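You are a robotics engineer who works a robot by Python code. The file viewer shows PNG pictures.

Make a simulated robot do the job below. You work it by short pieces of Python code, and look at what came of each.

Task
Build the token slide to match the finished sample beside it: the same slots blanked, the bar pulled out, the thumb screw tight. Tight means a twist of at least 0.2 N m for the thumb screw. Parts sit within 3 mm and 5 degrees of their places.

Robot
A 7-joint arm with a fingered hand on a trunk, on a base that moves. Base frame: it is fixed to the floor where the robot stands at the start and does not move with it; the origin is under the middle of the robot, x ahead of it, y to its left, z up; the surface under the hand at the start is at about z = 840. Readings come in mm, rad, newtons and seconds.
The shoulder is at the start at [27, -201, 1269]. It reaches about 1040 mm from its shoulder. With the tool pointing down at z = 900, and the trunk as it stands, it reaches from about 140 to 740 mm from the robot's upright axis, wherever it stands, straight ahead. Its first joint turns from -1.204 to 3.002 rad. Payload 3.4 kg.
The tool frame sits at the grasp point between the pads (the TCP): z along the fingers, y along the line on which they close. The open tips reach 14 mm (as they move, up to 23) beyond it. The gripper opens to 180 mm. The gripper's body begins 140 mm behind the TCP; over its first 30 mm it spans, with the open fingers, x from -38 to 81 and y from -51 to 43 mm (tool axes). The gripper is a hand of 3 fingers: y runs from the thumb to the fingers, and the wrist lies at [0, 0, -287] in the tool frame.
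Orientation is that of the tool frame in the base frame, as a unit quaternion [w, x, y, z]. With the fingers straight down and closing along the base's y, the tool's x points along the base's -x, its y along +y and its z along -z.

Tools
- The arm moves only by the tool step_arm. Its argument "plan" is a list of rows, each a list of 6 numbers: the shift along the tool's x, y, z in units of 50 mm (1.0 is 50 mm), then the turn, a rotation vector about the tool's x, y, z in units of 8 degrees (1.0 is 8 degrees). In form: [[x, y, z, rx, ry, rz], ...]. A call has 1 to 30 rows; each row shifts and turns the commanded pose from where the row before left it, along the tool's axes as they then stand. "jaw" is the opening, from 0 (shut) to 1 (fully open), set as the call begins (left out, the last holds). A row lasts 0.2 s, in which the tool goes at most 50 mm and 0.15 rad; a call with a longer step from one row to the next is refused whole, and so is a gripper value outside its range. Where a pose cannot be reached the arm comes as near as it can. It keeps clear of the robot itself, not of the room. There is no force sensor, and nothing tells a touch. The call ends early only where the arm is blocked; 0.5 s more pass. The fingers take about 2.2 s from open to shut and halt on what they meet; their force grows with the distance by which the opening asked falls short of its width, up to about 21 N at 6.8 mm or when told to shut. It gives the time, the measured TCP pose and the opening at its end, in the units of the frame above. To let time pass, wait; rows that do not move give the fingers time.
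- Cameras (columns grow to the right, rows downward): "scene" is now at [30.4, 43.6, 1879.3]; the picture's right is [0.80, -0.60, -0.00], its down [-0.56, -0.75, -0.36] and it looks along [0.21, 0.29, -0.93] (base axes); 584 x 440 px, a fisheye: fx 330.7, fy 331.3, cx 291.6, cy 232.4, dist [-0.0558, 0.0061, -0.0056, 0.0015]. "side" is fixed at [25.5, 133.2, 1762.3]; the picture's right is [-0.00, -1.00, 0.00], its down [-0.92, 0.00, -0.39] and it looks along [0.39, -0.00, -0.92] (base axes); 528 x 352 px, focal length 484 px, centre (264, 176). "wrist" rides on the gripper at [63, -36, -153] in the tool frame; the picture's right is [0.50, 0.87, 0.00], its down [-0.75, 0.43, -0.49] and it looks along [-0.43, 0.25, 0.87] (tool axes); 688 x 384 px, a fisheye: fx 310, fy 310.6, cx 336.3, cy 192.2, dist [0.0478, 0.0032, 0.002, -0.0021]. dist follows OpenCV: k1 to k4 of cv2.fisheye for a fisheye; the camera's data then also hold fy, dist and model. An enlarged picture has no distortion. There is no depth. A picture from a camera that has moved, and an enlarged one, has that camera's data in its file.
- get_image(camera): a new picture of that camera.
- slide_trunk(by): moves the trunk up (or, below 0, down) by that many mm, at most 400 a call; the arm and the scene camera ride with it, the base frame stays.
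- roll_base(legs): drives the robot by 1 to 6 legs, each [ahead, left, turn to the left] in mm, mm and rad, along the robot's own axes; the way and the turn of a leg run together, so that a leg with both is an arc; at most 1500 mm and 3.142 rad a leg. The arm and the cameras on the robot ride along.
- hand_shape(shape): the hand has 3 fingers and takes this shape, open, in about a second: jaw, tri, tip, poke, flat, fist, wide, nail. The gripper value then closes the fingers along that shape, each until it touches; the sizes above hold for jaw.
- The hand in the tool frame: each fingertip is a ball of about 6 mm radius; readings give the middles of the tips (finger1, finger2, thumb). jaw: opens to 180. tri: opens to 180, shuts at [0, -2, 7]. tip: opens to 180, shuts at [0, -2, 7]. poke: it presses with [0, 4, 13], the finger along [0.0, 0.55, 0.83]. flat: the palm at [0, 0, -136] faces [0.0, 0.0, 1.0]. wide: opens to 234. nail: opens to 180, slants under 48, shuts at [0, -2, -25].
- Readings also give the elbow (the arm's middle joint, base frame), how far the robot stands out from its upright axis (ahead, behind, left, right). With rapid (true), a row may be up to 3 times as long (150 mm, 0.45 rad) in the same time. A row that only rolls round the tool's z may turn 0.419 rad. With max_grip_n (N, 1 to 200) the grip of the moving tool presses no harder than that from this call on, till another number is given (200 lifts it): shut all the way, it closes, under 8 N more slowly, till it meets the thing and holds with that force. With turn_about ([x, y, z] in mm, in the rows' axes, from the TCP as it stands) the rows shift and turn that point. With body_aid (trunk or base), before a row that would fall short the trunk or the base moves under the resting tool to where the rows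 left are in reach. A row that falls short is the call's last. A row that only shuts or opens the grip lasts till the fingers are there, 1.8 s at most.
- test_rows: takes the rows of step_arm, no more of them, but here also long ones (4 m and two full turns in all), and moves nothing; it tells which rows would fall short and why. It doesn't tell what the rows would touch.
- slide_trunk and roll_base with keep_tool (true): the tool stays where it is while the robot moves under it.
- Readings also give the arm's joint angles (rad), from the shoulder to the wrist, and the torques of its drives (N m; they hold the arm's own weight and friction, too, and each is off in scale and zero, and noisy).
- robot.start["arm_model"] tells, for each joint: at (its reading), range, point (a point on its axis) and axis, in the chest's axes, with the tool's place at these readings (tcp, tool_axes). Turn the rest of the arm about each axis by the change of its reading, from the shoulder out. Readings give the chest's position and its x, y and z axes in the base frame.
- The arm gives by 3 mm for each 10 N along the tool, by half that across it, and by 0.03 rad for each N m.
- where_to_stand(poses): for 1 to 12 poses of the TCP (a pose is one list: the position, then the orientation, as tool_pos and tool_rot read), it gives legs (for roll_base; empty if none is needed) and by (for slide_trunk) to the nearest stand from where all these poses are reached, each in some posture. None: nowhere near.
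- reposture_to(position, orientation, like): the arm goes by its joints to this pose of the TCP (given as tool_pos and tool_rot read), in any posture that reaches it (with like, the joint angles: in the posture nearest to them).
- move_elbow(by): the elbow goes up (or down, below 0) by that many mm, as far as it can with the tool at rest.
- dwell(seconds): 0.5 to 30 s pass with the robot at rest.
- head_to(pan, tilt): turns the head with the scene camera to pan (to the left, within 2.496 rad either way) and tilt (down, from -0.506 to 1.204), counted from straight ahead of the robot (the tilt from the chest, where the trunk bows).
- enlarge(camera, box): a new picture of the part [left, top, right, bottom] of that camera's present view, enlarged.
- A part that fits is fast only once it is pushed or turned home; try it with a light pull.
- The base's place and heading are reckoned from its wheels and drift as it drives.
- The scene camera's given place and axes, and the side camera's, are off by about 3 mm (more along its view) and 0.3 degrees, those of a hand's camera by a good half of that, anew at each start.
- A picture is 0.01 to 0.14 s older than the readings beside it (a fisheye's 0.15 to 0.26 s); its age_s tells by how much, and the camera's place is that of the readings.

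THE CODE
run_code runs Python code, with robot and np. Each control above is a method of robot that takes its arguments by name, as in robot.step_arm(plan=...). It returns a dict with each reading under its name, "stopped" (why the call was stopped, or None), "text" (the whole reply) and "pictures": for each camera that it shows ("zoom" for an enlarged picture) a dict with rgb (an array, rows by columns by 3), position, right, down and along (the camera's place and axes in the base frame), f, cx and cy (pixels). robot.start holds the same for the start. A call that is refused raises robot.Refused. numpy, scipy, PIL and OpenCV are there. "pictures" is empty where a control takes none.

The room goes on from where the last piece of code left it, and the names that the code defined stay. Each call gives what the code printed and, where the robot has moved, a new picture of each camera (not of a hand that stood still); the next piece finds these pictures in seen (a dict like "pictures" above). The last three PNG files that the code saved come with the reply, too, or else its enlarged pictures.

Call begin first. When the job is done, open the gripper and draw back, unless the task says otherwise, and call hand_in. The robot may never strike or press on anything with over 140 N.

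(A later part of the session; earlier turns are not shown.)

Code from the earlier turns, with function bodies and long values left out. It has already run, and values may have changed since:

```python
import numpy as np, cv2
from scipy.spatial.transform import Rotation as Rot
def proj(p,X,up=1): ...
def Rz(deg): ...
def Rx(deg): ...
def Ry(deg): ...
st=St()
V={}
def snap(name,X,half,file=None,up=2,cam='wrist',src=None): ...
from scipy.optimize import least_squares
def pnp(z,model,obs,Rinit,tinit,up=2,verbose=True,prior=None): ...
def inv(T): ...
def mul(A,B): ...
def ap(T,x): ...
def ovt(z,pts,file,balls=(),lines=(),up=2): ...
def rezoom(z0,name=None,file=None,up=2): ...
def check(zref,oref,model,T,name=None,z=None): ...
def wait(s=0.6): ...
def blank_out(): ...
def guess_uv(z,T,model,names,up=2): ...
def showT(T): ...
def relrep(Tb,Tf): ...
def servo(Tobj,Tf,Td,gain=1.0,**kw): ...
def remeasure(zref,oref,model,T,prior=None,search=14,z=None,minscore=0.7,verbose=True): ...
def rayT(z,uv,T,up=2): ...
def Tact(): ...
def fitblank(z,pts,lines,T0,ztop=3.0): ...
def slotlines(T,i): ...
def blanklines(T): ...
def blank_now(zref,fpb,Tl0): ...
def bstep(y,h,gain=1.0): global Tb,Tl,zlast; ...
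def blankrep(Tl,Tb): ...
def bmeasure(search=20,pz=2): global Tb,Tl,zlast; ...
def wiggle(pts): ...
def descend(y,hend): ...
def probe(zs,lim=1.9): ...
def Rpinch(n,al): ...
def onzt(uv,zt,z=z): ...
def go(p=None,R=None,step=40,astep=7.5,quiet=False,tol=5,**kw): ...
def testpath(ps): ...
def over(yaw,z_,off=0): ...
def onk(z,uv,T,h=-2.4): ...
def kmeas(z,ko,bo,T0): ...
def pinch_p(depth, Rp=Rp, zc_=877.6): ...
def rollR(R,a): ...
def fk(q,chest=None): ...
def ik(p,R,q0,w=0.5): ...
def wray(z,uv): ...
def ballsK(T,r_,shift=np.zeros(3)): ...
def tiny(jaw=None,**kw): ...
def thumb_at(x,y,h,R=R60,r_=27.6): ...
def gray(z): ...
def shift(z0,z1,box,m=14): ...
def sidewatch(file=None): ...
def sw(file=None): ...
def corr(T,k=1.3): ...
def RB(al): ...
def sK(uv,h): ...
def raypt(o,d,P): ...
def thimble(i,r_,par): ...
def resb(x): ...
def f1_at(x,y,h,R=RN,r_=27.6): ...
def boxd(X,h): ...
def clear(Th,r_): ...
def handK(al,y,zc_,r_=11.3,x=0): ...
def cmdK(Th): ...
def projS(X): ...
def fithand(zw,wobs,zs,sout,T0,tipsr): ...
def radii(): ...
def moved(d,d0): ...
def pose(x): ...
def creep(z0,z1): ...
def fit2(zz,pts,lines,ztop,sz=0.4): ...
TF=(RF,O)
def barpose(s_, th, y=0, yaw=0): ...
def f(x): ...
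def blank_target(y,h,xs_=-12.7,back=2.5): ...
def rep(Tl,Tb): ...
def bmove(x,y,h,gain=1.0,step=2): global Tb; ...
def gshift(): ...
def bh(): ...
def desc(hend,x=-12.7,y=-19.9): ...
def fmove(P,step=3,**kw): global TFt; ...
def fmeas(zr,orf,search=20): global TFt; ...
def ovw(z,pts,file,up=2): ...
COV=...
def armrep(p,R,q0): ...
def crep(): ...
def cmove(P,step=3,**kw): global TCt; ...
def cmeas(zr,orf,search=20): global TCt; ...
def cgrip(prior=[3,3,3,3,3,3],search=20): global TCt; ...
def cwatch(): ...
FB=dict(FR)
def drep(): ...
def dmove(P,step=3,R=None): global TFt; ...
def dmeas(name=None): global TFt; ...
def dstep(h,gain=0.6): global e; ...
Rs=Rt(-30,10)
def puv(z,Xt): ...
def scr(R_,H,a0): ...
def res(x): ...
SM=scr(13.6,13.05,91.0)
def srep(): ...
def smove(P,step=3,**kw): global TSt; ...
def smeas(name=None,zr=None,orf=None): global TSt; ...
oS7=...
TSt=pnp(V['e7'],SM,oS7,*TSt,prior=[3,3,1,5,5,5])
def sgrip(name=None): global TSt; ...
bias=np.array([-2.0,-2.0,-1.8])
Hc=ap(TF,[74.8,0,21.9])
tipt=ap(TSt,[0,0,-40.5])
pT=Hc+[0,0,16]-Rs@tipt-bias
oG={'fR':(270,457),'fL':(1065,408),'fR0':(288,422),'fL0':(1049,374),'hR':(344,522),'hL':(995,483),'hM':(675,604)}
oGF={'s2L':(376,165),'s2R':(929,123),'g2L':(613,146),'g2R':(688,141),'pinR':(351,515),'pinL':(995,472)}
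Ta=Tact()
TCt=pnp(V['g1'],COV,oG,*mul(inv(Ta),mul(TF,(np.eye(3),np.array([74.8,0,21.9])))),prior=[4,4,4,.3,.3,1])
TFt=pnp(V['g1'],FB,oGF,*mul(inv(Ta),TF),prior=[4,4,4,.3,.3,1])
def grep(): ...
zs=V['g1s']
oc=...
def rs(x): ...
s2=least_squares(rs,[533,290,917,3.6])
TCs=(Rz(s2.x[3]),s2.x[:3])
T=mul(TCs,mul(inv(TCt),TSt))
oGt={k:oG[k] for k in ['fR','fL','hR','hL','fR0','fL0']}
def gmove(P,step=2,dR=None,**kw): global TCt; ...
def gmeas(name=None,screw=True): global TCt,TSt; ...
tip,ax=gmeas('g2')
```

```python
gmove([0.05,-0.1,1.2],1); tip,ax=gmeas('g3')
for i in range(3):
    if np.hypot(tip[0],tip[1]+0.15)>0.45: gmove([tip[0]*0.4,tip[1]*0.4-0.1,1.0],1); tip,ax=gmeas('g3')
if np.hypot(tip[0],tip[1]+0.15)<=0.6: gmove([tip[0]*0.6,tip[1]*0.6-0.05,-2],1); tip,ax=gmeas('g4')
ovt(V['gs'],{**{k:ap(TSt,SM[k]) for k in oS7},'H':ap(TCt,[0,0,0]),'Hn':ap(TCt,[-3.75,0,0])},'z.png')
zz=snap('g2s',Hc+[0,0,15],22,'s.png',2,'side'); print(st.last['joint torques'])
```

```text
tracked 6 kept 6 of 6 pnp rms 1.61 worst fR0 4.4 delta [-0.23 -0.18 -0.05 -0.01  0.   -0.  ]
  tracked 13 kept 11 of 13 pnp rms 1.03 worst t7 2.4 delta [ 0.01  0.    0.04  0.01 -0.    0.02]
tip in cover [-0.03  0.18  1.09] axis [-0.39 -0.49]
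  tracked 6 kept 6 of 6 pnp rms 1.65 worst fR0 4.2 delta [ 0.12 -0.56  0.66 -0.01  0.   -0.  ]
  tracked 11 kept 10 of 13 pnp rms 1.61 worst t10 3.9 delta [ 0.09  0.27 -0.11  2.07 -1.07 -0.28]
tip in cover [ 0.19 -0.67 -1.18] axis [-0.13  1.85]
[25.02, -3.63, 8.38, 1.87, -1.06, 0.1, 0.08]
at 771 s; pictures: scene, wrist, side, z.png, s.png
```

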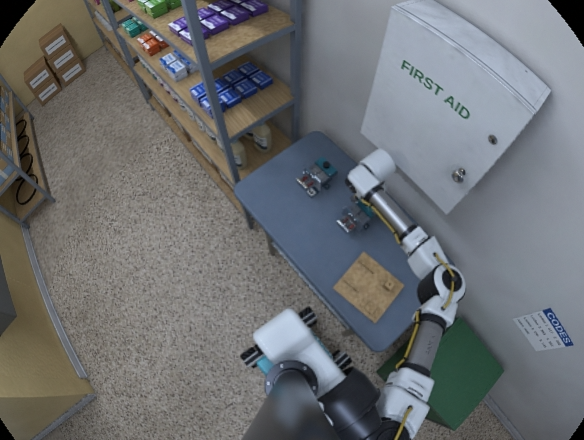

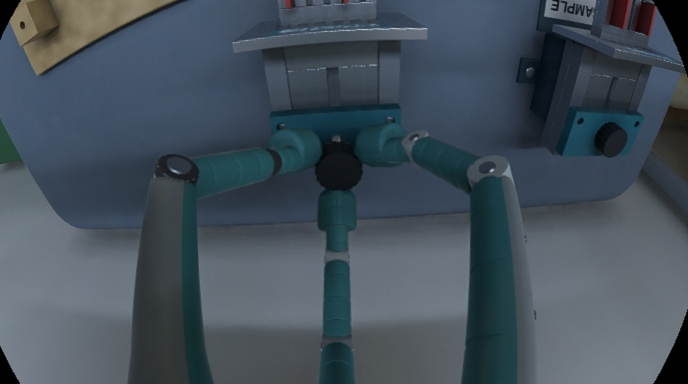

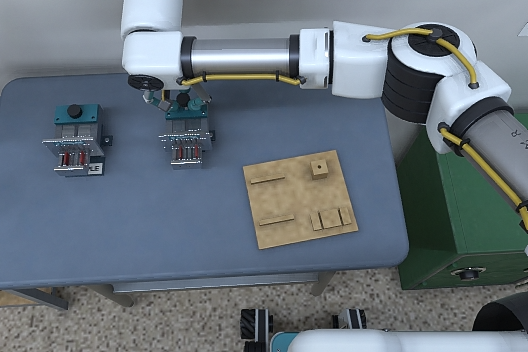

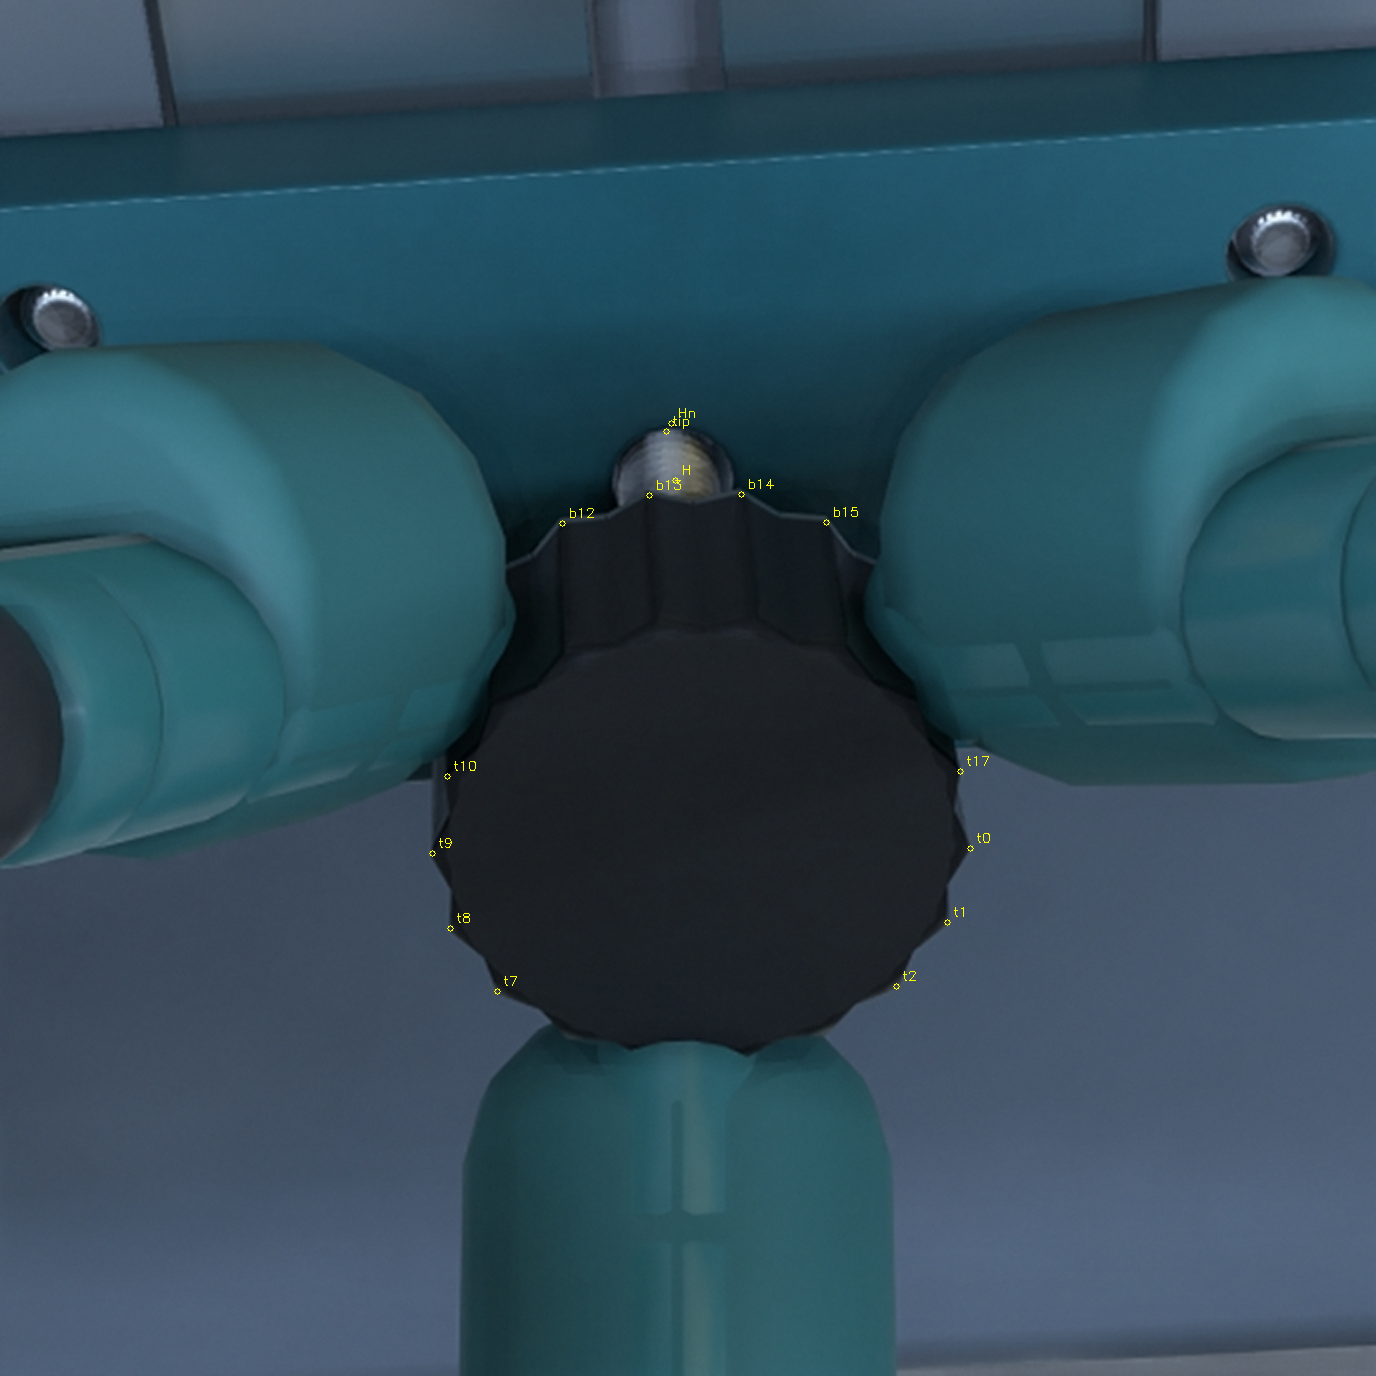

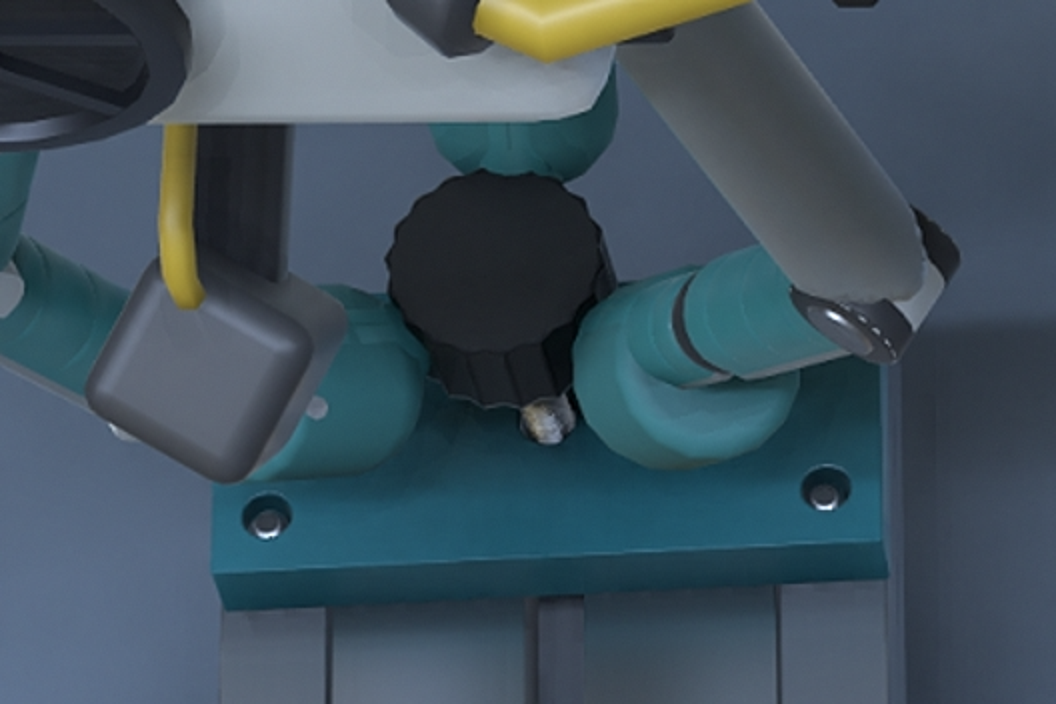

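```python
oGF2={k:oGF[k] for k in ['s2L','s2R','g2L','g2R']}
for k in ['fR','fL','fR0','fL0']:
    FB['c'+k]=ap(mul(inv(TFt),pnp(V['g1'],COV,oG,*mul(TFt,(np.eye(3),np.array([75,0,21.9]))),prior=[4,4,4,.3,.3,1],verbose=False)),COV[k]); oGF2['c'+k]=oG[k]
TFC=mul(inv(TFt),pnp(V['g1'],COV,oG,*mul(TFt,(np.eye(3),np.array([75,0,21.9]))),prior=[4,4,4,.3,.3,1],verbose=False))
TFt=mul(TCt,inv(TFC))
oSh={k:v for k,v in oS7.items() if k!='tip'}
def hrep():
    T=mul(inv(TFt),TSt); c=ap(T,[0,0,-6.5])-[75.5,0,0]; print('head centre off axis',c[:2].round(2),'tip z',round(T[1][2]-40,2),'lean',np.degrees(T[0][:2,2]).round(1),'in grip',ap(TSt,[0,0,-6.5]).round(2)); return c[:2],T[1][2]-40
def hmeas(name=None):
    global TFt,TSt
    wait(0.6); TFt,z_,o_=remeasure(V['g1'],oGF2,FB,TFt,prior=[2,2,0.7,.1,.1,.2],search=16,verbose=False)
    TSt,z2_,o2_=remeasure(V['e7'],oSh,SM,TSt,prior=[2,2,.4,1.5,1.5,3],search=20,verbose=False); V['gs']=z2_; print('n',len(o_),len(o2_),end=' ')
    if name: V[name]=z_
    return hrep()
def hmove(dxy,dz,step=1.5):
    global TFt
    dt=TFt[0]@np.array([dxy[0],dxy[1],dz]); go(st.p+st.R@dt,step=step,quiet=True,tol=7); TFt=(TFt[0],TFt[1]-dt)
c,tz=hrep(); g0=ap(TSt,[0,0,-6.5])
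for zt in [17.5,14.5,12.5,10.5,8,5,2.5]:
    hmove(-0.4*c,zt-tz); c,tz=hmeas('g5'); print('     ',zt,st.last['joint torques'][:5])
    if tz-zt>1.4 or np.linalg.norm(ap(TSt,[0,0,-6.5])-g0)>1.6: print('stop'); break
ovt(V['g5'],{**{k:ap(TSt,SM[k]) for k in oSh},**{k:ap(TFt,FB[k]) for k in oGF2}},'z.png')
zz=snap('g2s',Hc+[0,0,15],22,'s.png',2,'side')
```

```text
head centre off axis [-0.34 -0.04] tip z 20.32 lean [-0.2  1.8] in grip [0.21 1.58 8.  ]
n 8 8 head centre off axis [-1.06 -0.4 ] tip z 17.21 lean [-1.1  1.5] in grip [0.19 1.58 7.93]
      17.5 [24.89, -3.72, 8.14, 1.81, -1.1]
n 8 8 head centre off axis [-0.43 -0.86] tip z 13.75 lean [-0.4  0.5] in grip [0.2  1.27 8.25]
      14.5 [24.42, -2.87, 8.31, 1.39, -1.01]
n 8 7 head centre off axis [ 0.32 -0.1 ] tip z 12.25 lean [-0.2  0.2] in grip [0.23 1.26 8.27]
      12.5 [25.11, -3.48, 8.01, 1.73, -1.28]
n 7 6 head centre off axis [ 0.03 -0.27] tip z 10.98 lean [-0.1  0.4] in grip [0.24 1.26 8.23]
      10.5 [25.18, -3.53, 8.67, 2.02, -1.11]
n 8 6 head centre off axis [0.21 0.2 ] tip z 7.61 lean [-1.2  0.2] in grip [0.22 1.27 8.3 ]
      8 [25.16, -2.32, 7.85, 1.23, -1.15]
n 7 6 head centre off axis [-1.11  0.63] tip z 5.26 lean [-1.2 -0.1] in grip [0.19 1.26 8.24]
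      5 [25.34, -2.76, 8.56, 1.94, -1.14]
n 7 5 head centre off axis [-0.49  0.11] tip z 2.22 lean [-1.3 -0.3] in grip [0.27 1.21 8.09]
      2.5 [24.75, -3.26, 8.03, 1.1, -1.17]
at 780 s; pictures: scene, wrist, side, z.png, s.png
```

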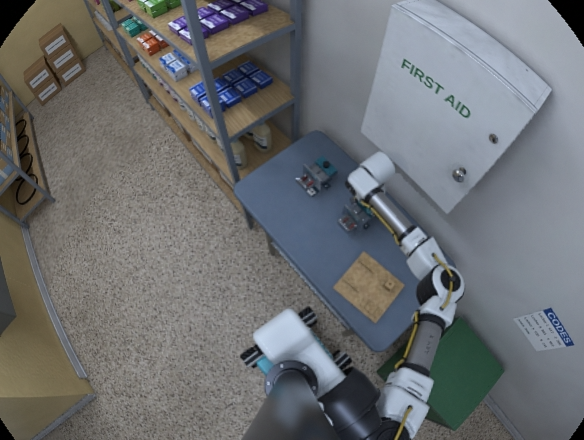

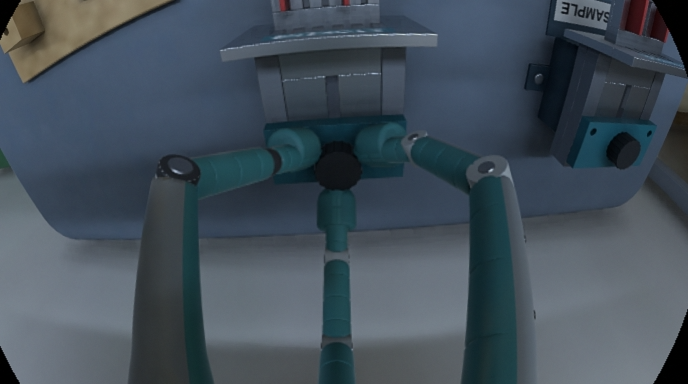

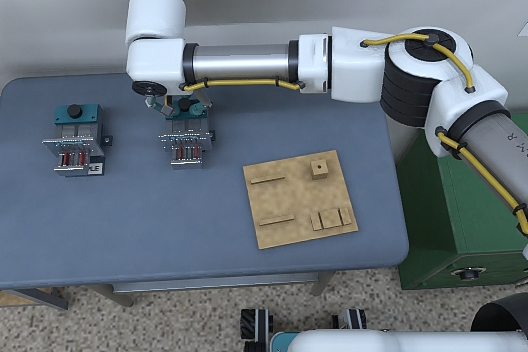

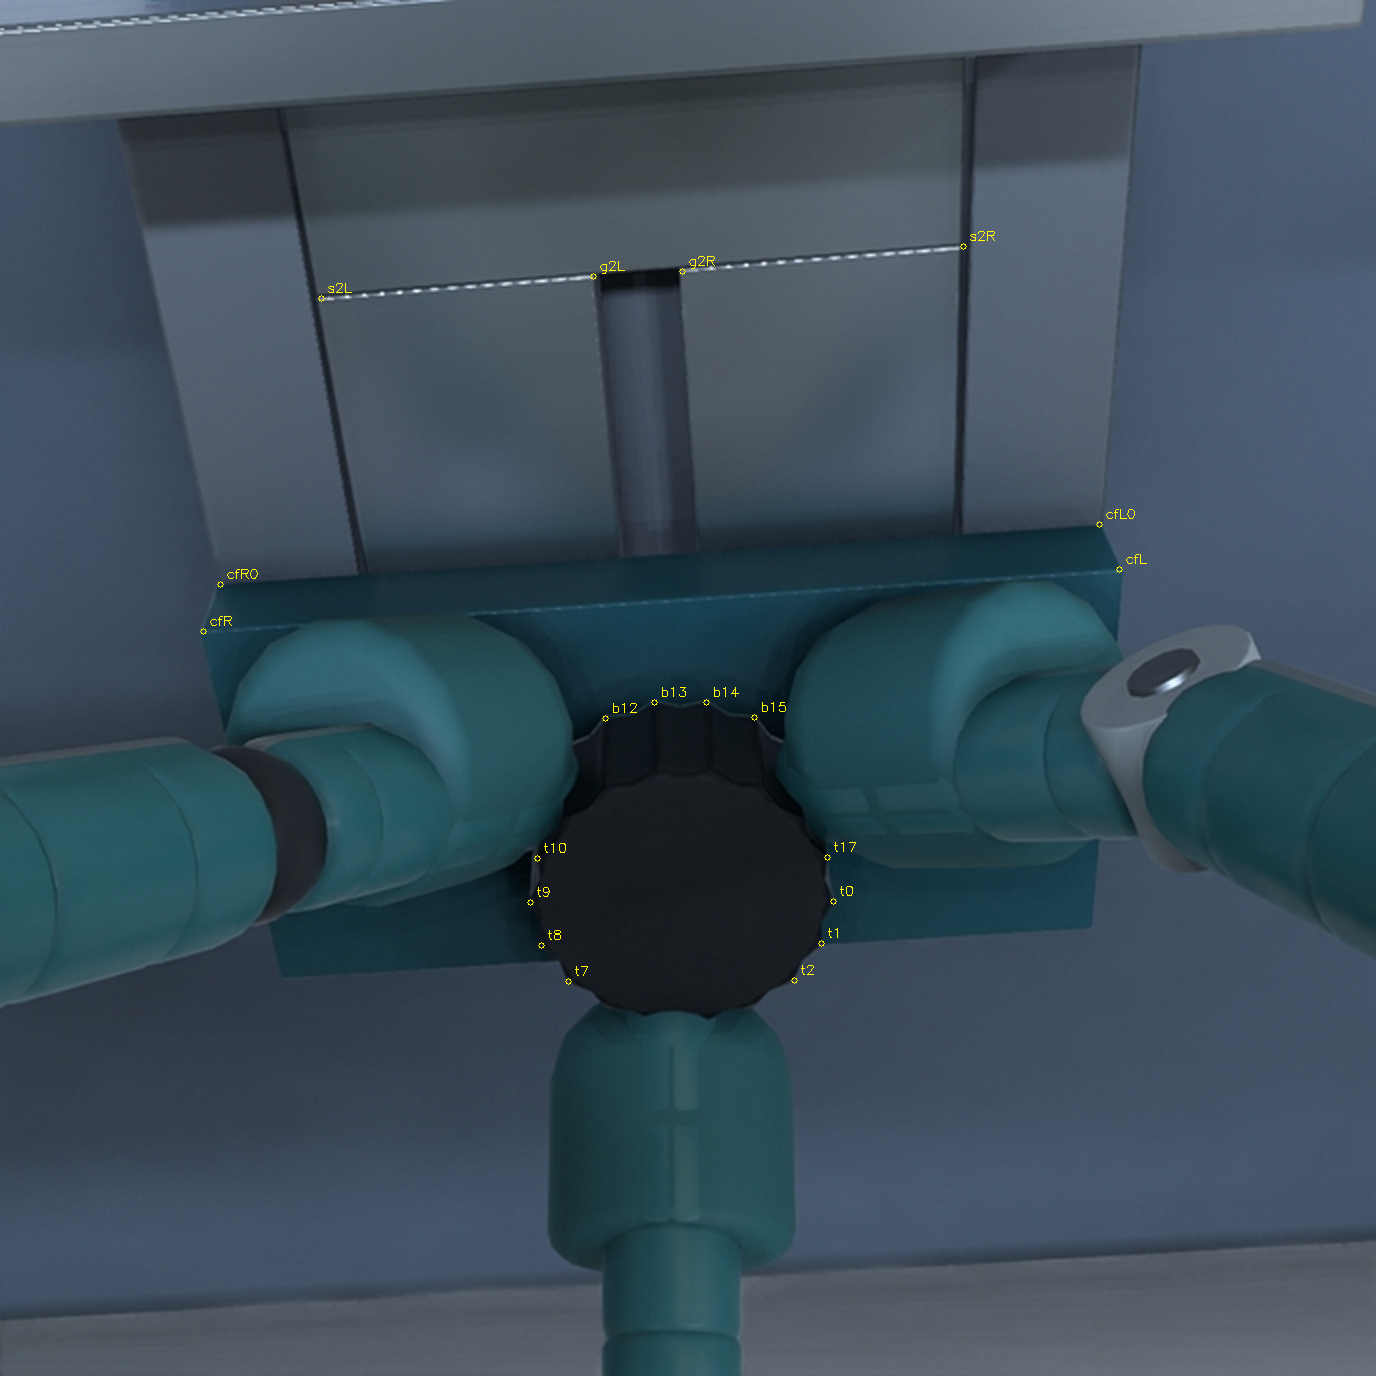

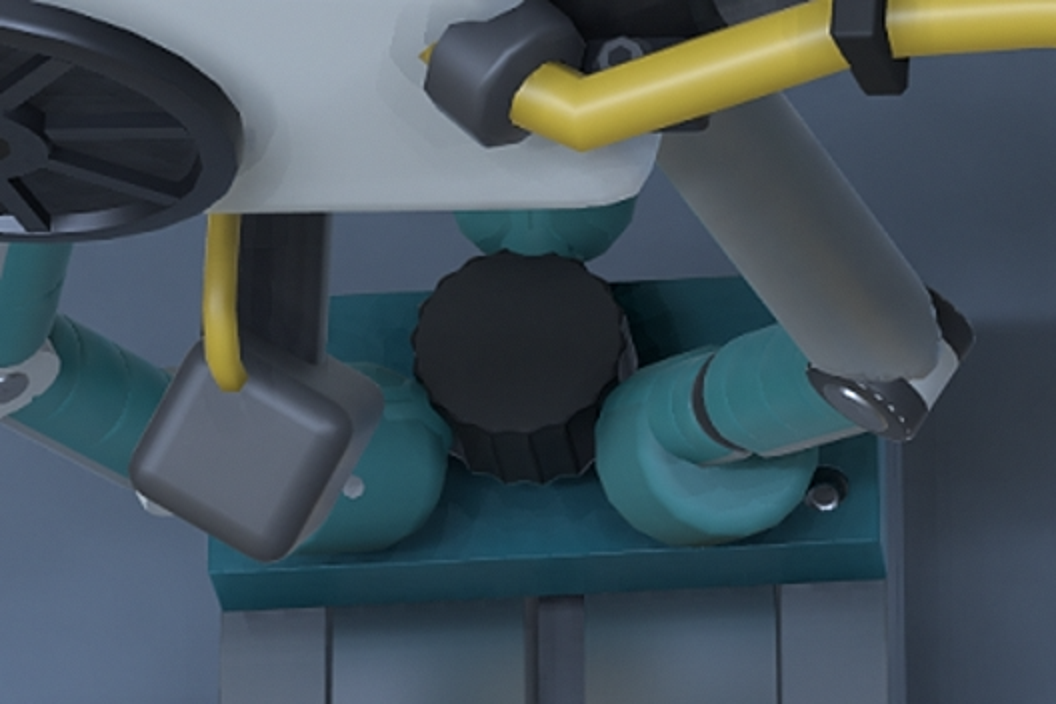

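```python
V['gref']=V['gs']; oSh2=guess_uv(V['gs'],TSt,SM,oSh); oSh_=oSh
V['g5r']=V['g5']; oGF3=guess_uv(V['g5'],TFt,FB,oGF2)
def hmeas(name=None):
    global TFt,TSt
    wait(0.6); TFt,z_,o_=remeasure(V['g5r'],oGF3,FB,TFt,prior=[2,2,0.7,.1,.1,.2],search=16,verbose=False)
    TSt,z2_,o2_=remeasure(V['gref'],oSh2,SM,TSt,prior=[2,2,.7,1.5,1.5,3],search=20,verbose=False); V['gs']=z2_; print('n',len(o_),len(o2_),end=' ')
    if name: V[name]=z_
    return hrep()
g0=ap(TSt,[0,0,-6.5])
for i in range(5):
    tz0=tz; hmove(-0.5*c,-1.0,1); c,tz=hmeas('g6'); print('     ',st.last['tool_pos'],st.last['joint torques'])
    if st.last['joint torques'][0]<23.3 or np.linalg.norm(ap(TSt,[0,0,-6.5])-g0)>1.0: print('contact'); break
ovt(V['g6'],{**{k:ap(TSt,SM[k]) for k in oSh},**{k:ap(TFt,FB[k]) for k in oGF2}},'z.png')
zz=snap('g2s',Hc+[0,0,15],22,'s.png',2,'side')
```

```text
n 8 12 head centre off axis [-0.1  -0.25] tip z 0.93 lean [-1.8 -0.6] in grip [0.09 1.1  8.11]
      [530.7, 288.7, 937.9] [24.36, -3.25, 7.63, 0.78, -0.85, -0.02, -0.03]
n 8 11 head centre off axis [-0.11 -0.26] tip z 0.85 lean [-1.7 -0.4] in grip [0.16 1.09 8.08]
      [530.7, 288.7, 937.9] [24.07, -4.96, 8.29, 1.37, -0.85, 0.04, 0.03]
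n 8 11 head centre off axis [ 0.21 -0.19] tip z -0.72 lean [-1.2 -0.6] in grip [-0.01  1.48  8.04]
      [531.9, 289.6, 935.6] [24.27, -3.34, 7.14, 1.72, -0.68, -0.1, 0.0]
n 8 11 head centre off axis [ 0.24 -0.17] tip z -0.84 lean [-1.  -0.7] in grip [0.02 1.29 7.83]
      [532.1, 289.7, 935.4] [22.52, -4.06, 7.61, 0.71, -0.83, 0.14, 0.05]
contact
at 786 s; pictures: scene, wrist, side, z.png, s.png
```

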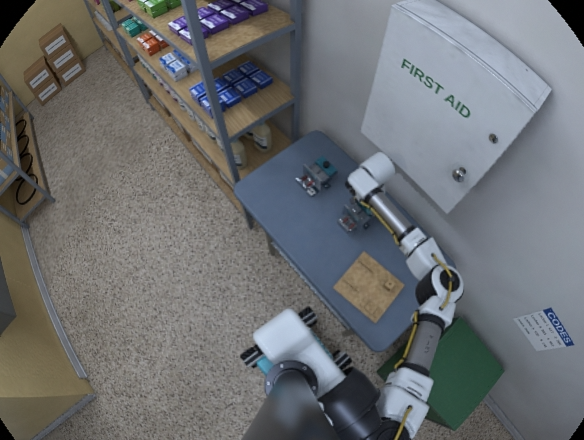

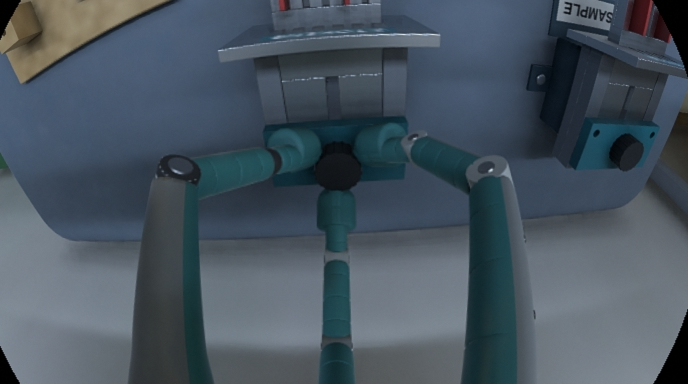

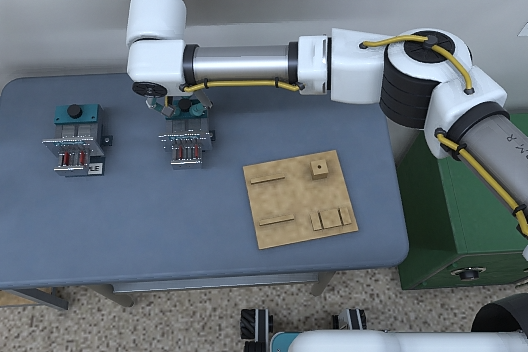

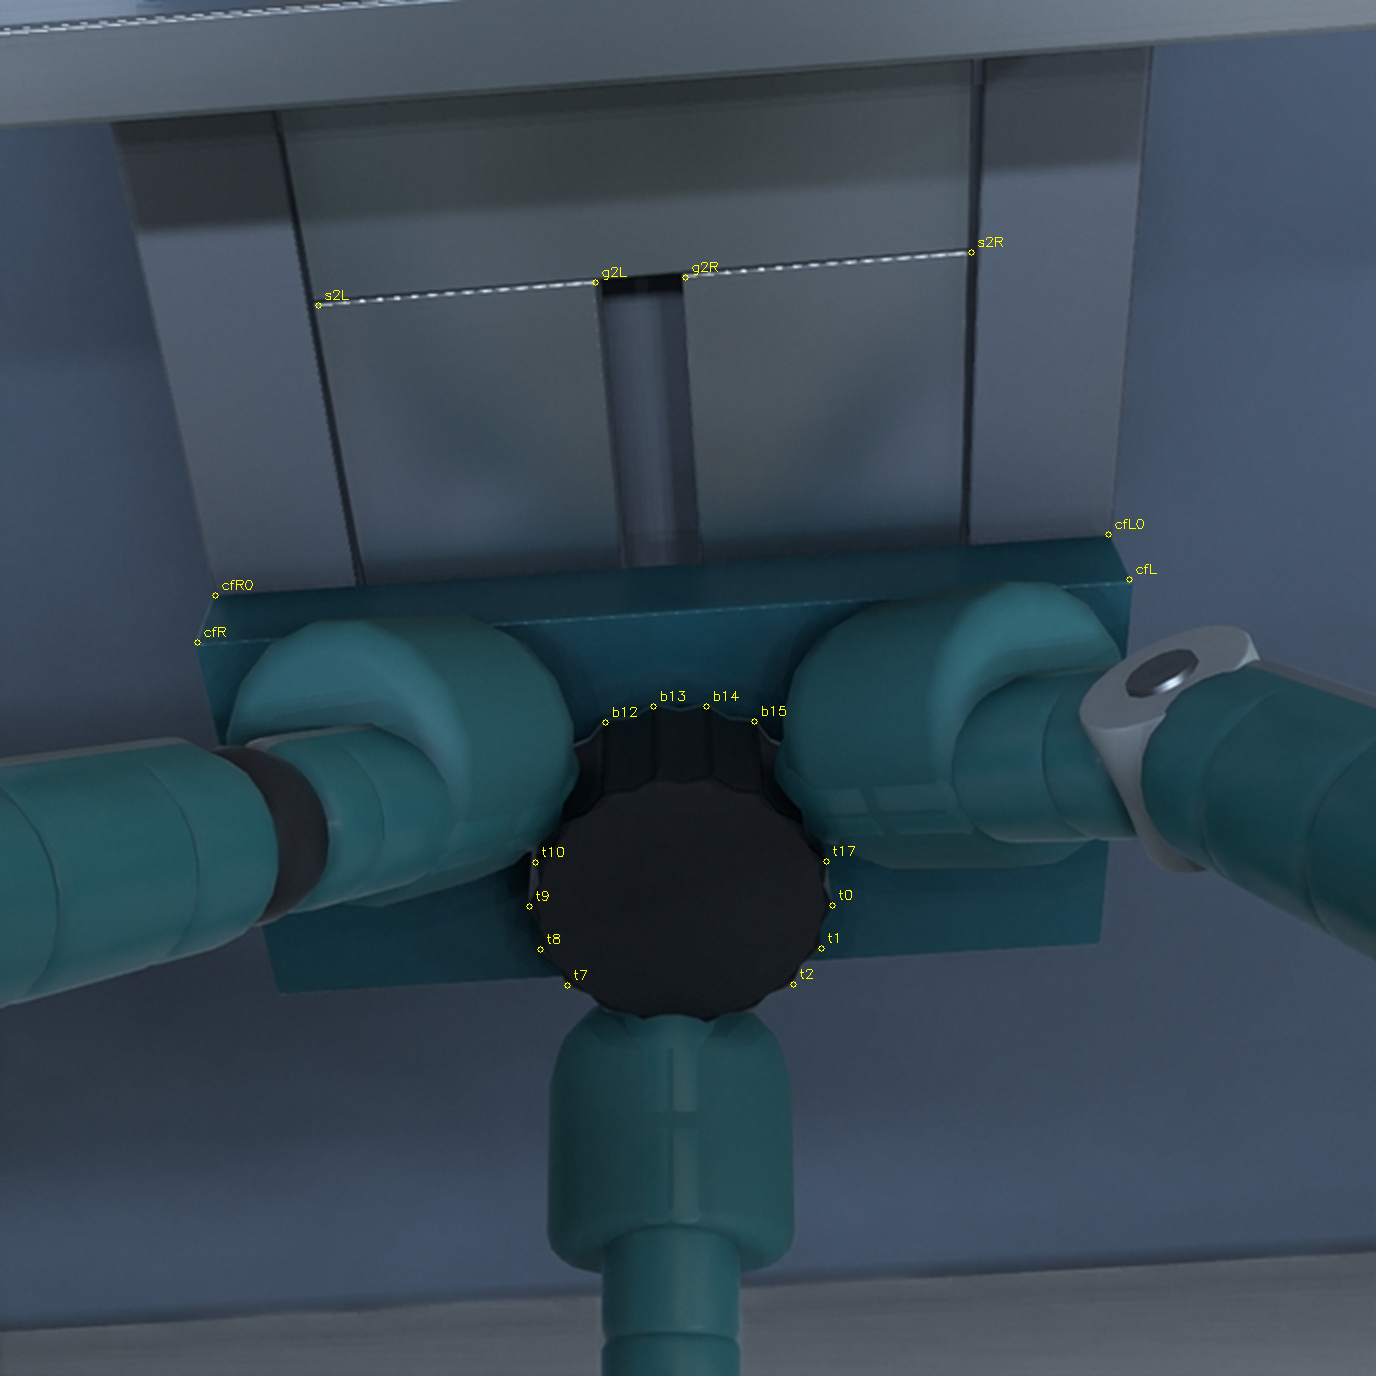

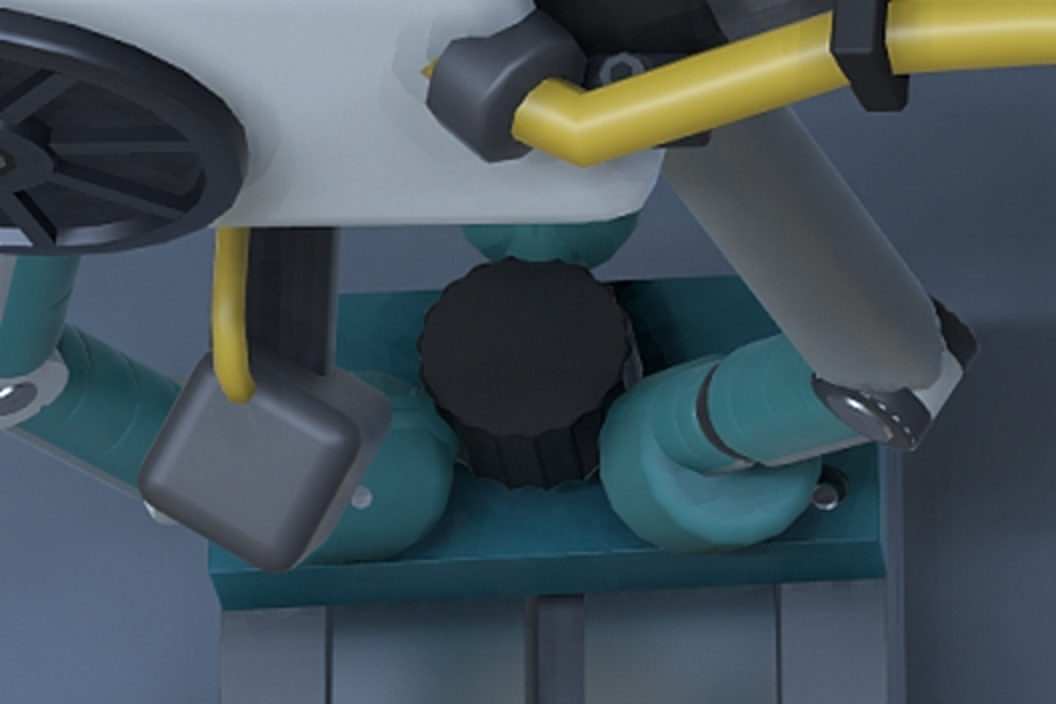

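```python
print(st.last['joint angles'], st.last['elbow'])
A0=st.p+st.R@ap(TSt,[0,0,-6.5]); R0=st.R.copy(); p0=st.p.copy(); print(A0, np.degrees(np.arccos(-R0[2,2])), R0[:,2])
def cone(al,dz=0): return A0+Rz(al)@(p0-A0)+[0,0,dz],Rz(al)@R0
q0=np.array(st.last['joint angles'])
for al in [45,30,0,-30,-45]:
    p_,R_=cone(al); print(al,end=' '); armrep(p_+bias,R_,q0)
print(testpath([cone(-15),cone(-30),cone(-45)])); print(testpath([cone(20),cone(45)]))
z1=snap('cab1',[545,290,1215],45,None,2,'scene'); Rf,pf,pts=fk(q0); W=np.array(st.last['tool_pos'])-287*st.R[:,2]
ovw(z1,{'W':W,'cabL':np.array([551,420,1203.]),'c290':np.array([558,290,1203.]),'c290h':np.array([558,290,1263.]),'W+50x':W+[50,0,0]},'b.png')
```

```text
[1.288, -0.284, -1.676, 1.192, 1.168, -1.422, 0.485] [364.2, -59.4, 1264.7]
[533.93 292.75 929.22] 9.066423302317139 [ 0.16  0.02 -0.99]
45 q [ 1.32 -0.21 -1.69  1.25  1.26 -1.3  -0.32] e 0.0 elbow [ 377.  -89. 1268.] wrist [ 504.  253. 1218.] j6 end [ 548.  237. 1221.]
30 q [ 1.31 -0.23 -1.69  1.25  1.22 -1.33 -0.04] e 0.0 elbow [ 375.  -83. 1266.] wrist [ 495.  262. 1218.] j6 end [ 539.  247. 1223.]
0 q [ 1.29 -0.29 -1.68  1.18  1.17 -1.42  0.48] e 0.0 elbow [ 365.  -61. 1260.] wrist [ 485.  284. 1218.] j6 end [ 529.  269. 1225.]
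-30 q [ 1.28 -0.35 -1.67  1.09  1.17 -1.49  0.97] e 4.6 elbow [ 355.  -39. 1261.] wrist [ 486.  302. 1219.] j6 end [ 530.  287. 1226.]
-45 q [ 1.28 -0.35 -1.67  1.09  1.18 -1.5   1.22] e 13.34 elbow [ 356.  -39. 1262.] wrist [ 488.  302. 1220.] j6 end [ 531.  286. 1227.]
would fall short: row 3 (row 3: joint 2 at its end (1 is at the shoulder); short by 1.0 mm and 0.052 rad; the last pose is in reach with the trunk moved by -100.0 mm; with body_aid the robot looks for a place from which the rows are in reach)
fingertips at the last pose, as now bent (base frame): [[537.0, 306.0, 927.0], [545.0, 277.0, 931.0], [517.0, 286.0, 927.0]]
every row is in reach
fingertips at the last pose, as now bent (base frame): [[517.0, 294.0, 928.0], [547.0, 301.0, 932.0], [538.0, 273.0, 927.0]]
at 786 s; pictures: scene, wrist, side, b.png
```

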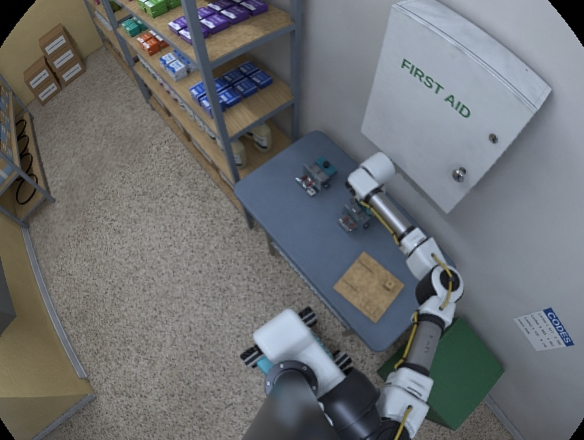

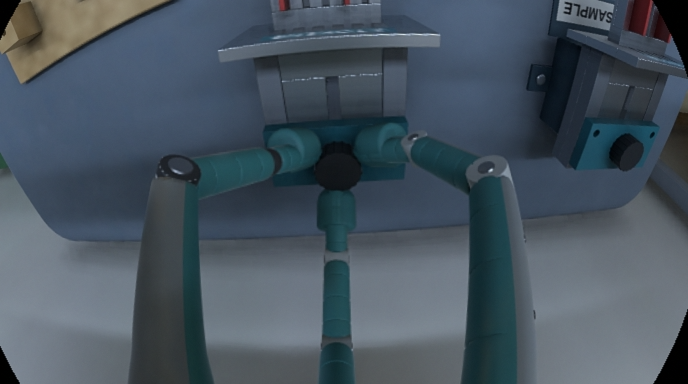

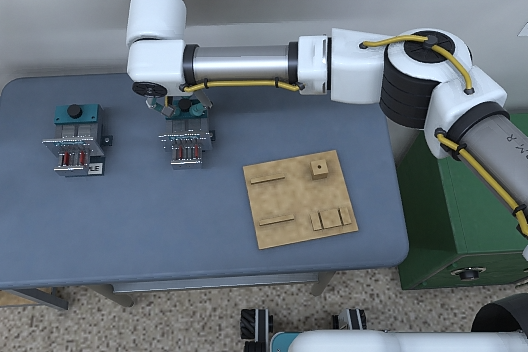

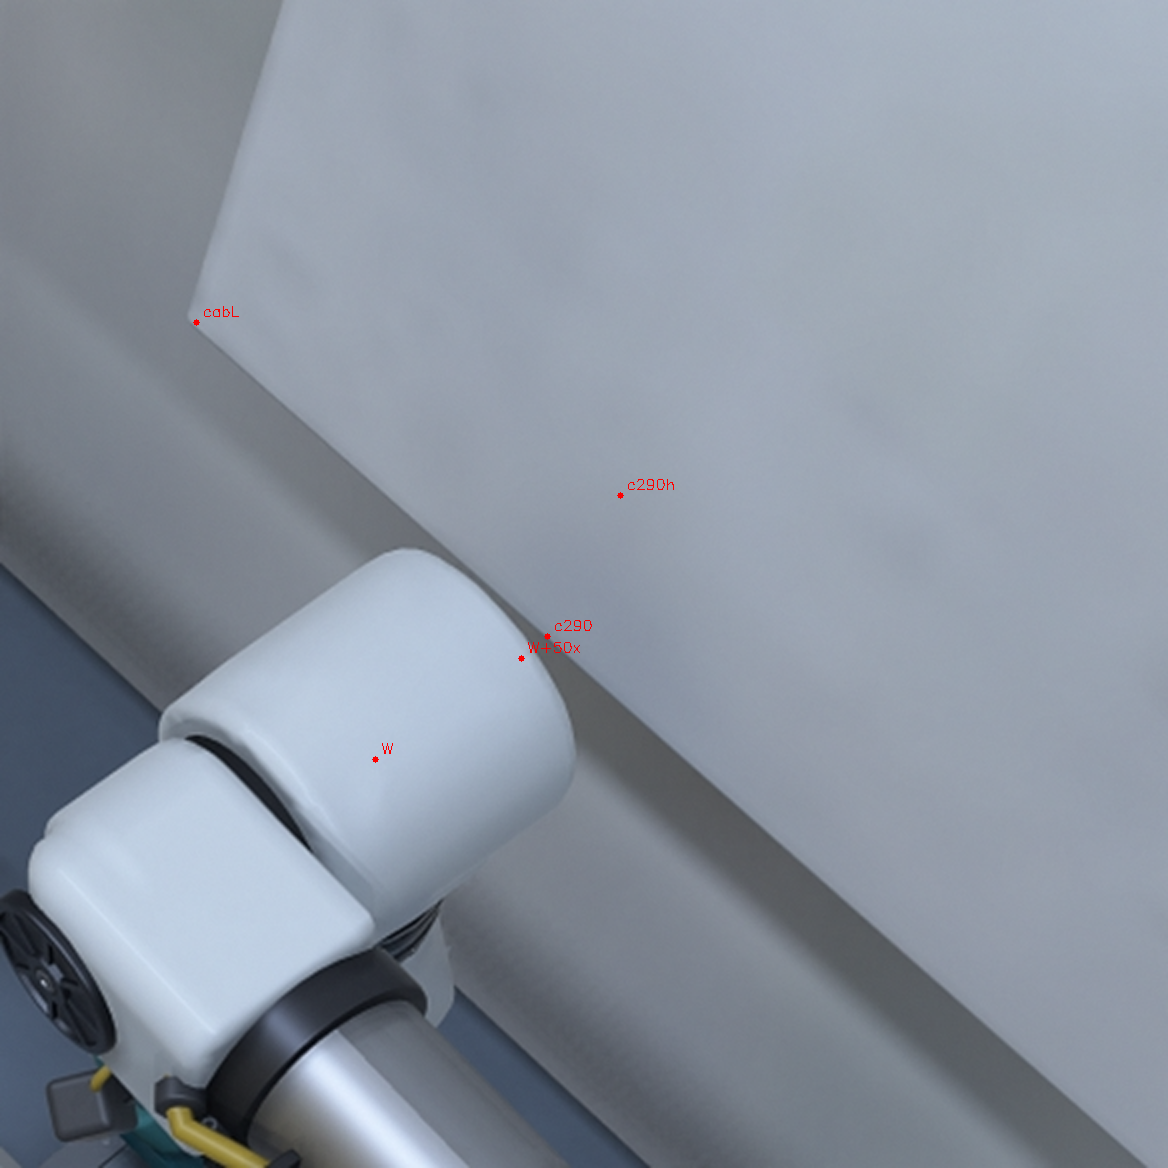

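```python
def conego(al,dz=0,dxy=(0,0),astep=4,**kw):
    """cone pose al, tracking the frame estimate"""
    global TFt
    T0=(st.R.copy(),st.p.copy()); p_,R_=cone(al,dz); r=go(p_+[dxy[0],dxy[1],0],R_,step=3,astep=astep,quiet=True,tol=7,**kw); TFt=mul(inv((st.R,st.p)),mul(T0,TFt))
    print('al',al,'meas-cmd',(np.array(r['tool_pos'])-st.p).round(1),'q2',r['joint angles'][1],'tq',r['joint torques'],'w',r['gripper_width']); return r
conego(15); conego(30); wait(0.6)
z=rezoom(V['g1'],'a30'); ovt(z,{**{k:ap(TSt,SM[k]) for k in oSh},**{k:ap(TFt,FB[k]) for k in oGF2}},'z.png')
```

```text
al 15 meas-cmd [-1.  -1.8 -1.5] q2 -0.251 tq [24.57, -2.72, 7.51, 1.35, -0.79, -0.06, -0.08] w 24.1
al 30 meas-cmd [ 0.8 -1.7 -1.1] q2 -0.225 tq [24.31, -3.1, 7.9, 2.53, -0.56, -0.21, -0.14] w 24.1
at 789 s; pictures: scene, wrist, side, z.png
```

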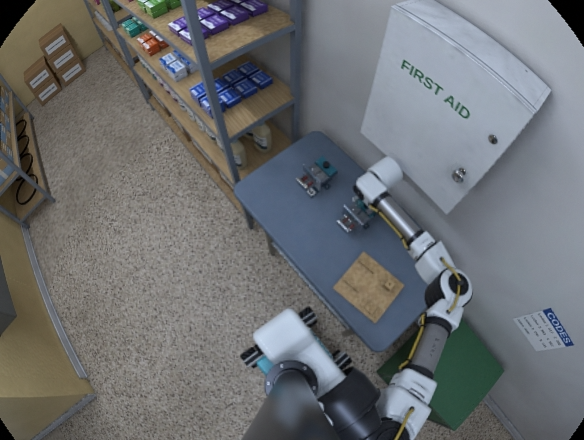

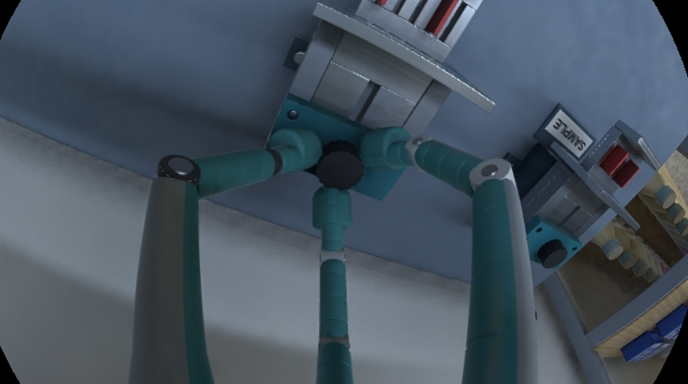

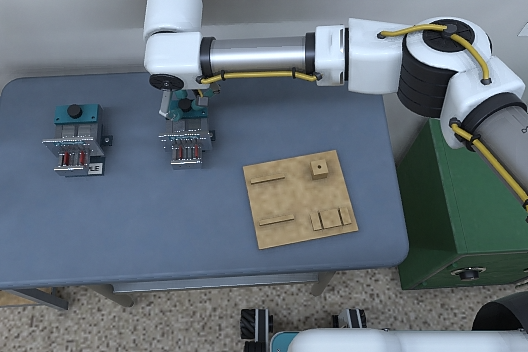

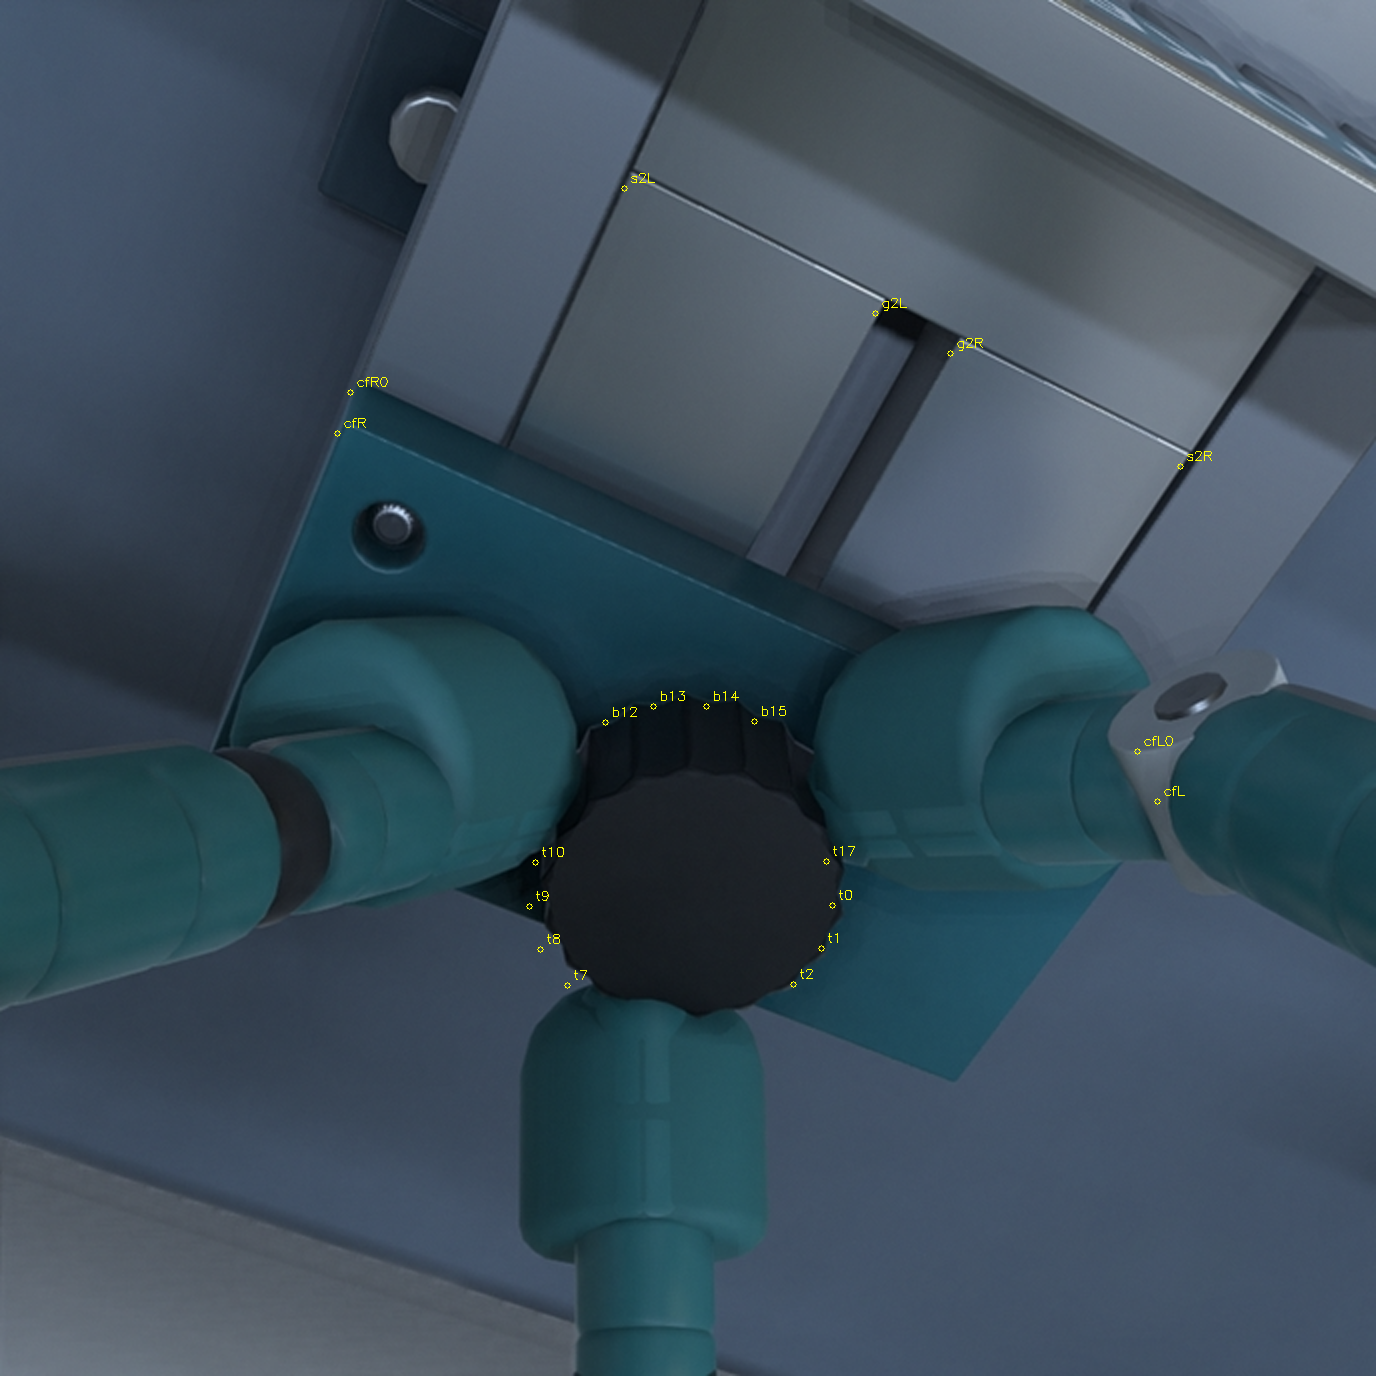

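```python
conego(15,dxy=(-0.5,0)); conego(0); wait(0.6)
z=rezoom(V['g1'],'a0'); ovt(z,{**{k:ap(TSt,SM[k]) for k in oSh},**{k:ap(TFt,FB[k]) for k in oGF2}},'z.png')
conego(0,dz=2.5,jaw=0.23); wait(0.8); print(st.last['fingertips'])
z=rezoom(V['g1'],'a0o'); z2=rezoom(V['e7'],'a0s'); ovt(z2,{},'z2.png')
zz=snap('g3s',Hc+[0,0,15],22,'s.png',2,'side')
```

```text
al 15 meas-cmd [ 1.1 -3.5 -1.1] q2 -0.248 tq [22.17, -5.5, 8.22, 3.22, 0.49, -0.05, -0.05] w 24.5
al 0 meas-cmd [-1.2 -3.8 -1. ] q2 -0.281 tq [23.26, -5.0, 7.94, 1.86, -0.21, 0.23, -0.03] w 23.9
al 0 meas-cmd [-1.4 -3.4 -1.2] q2 -0.281 tq [25.68, -2.69, 8.35, 1.34, -1.07, -0.05, 0.05] w 30.7
[[24.0, 14.1, 7.2], [-23.6, 14.1, 6.5], [-0.4, -26.3, 7.4]]
at 794 s; pictures: scene, wrist, side, z.png, z2.png, s.png
```

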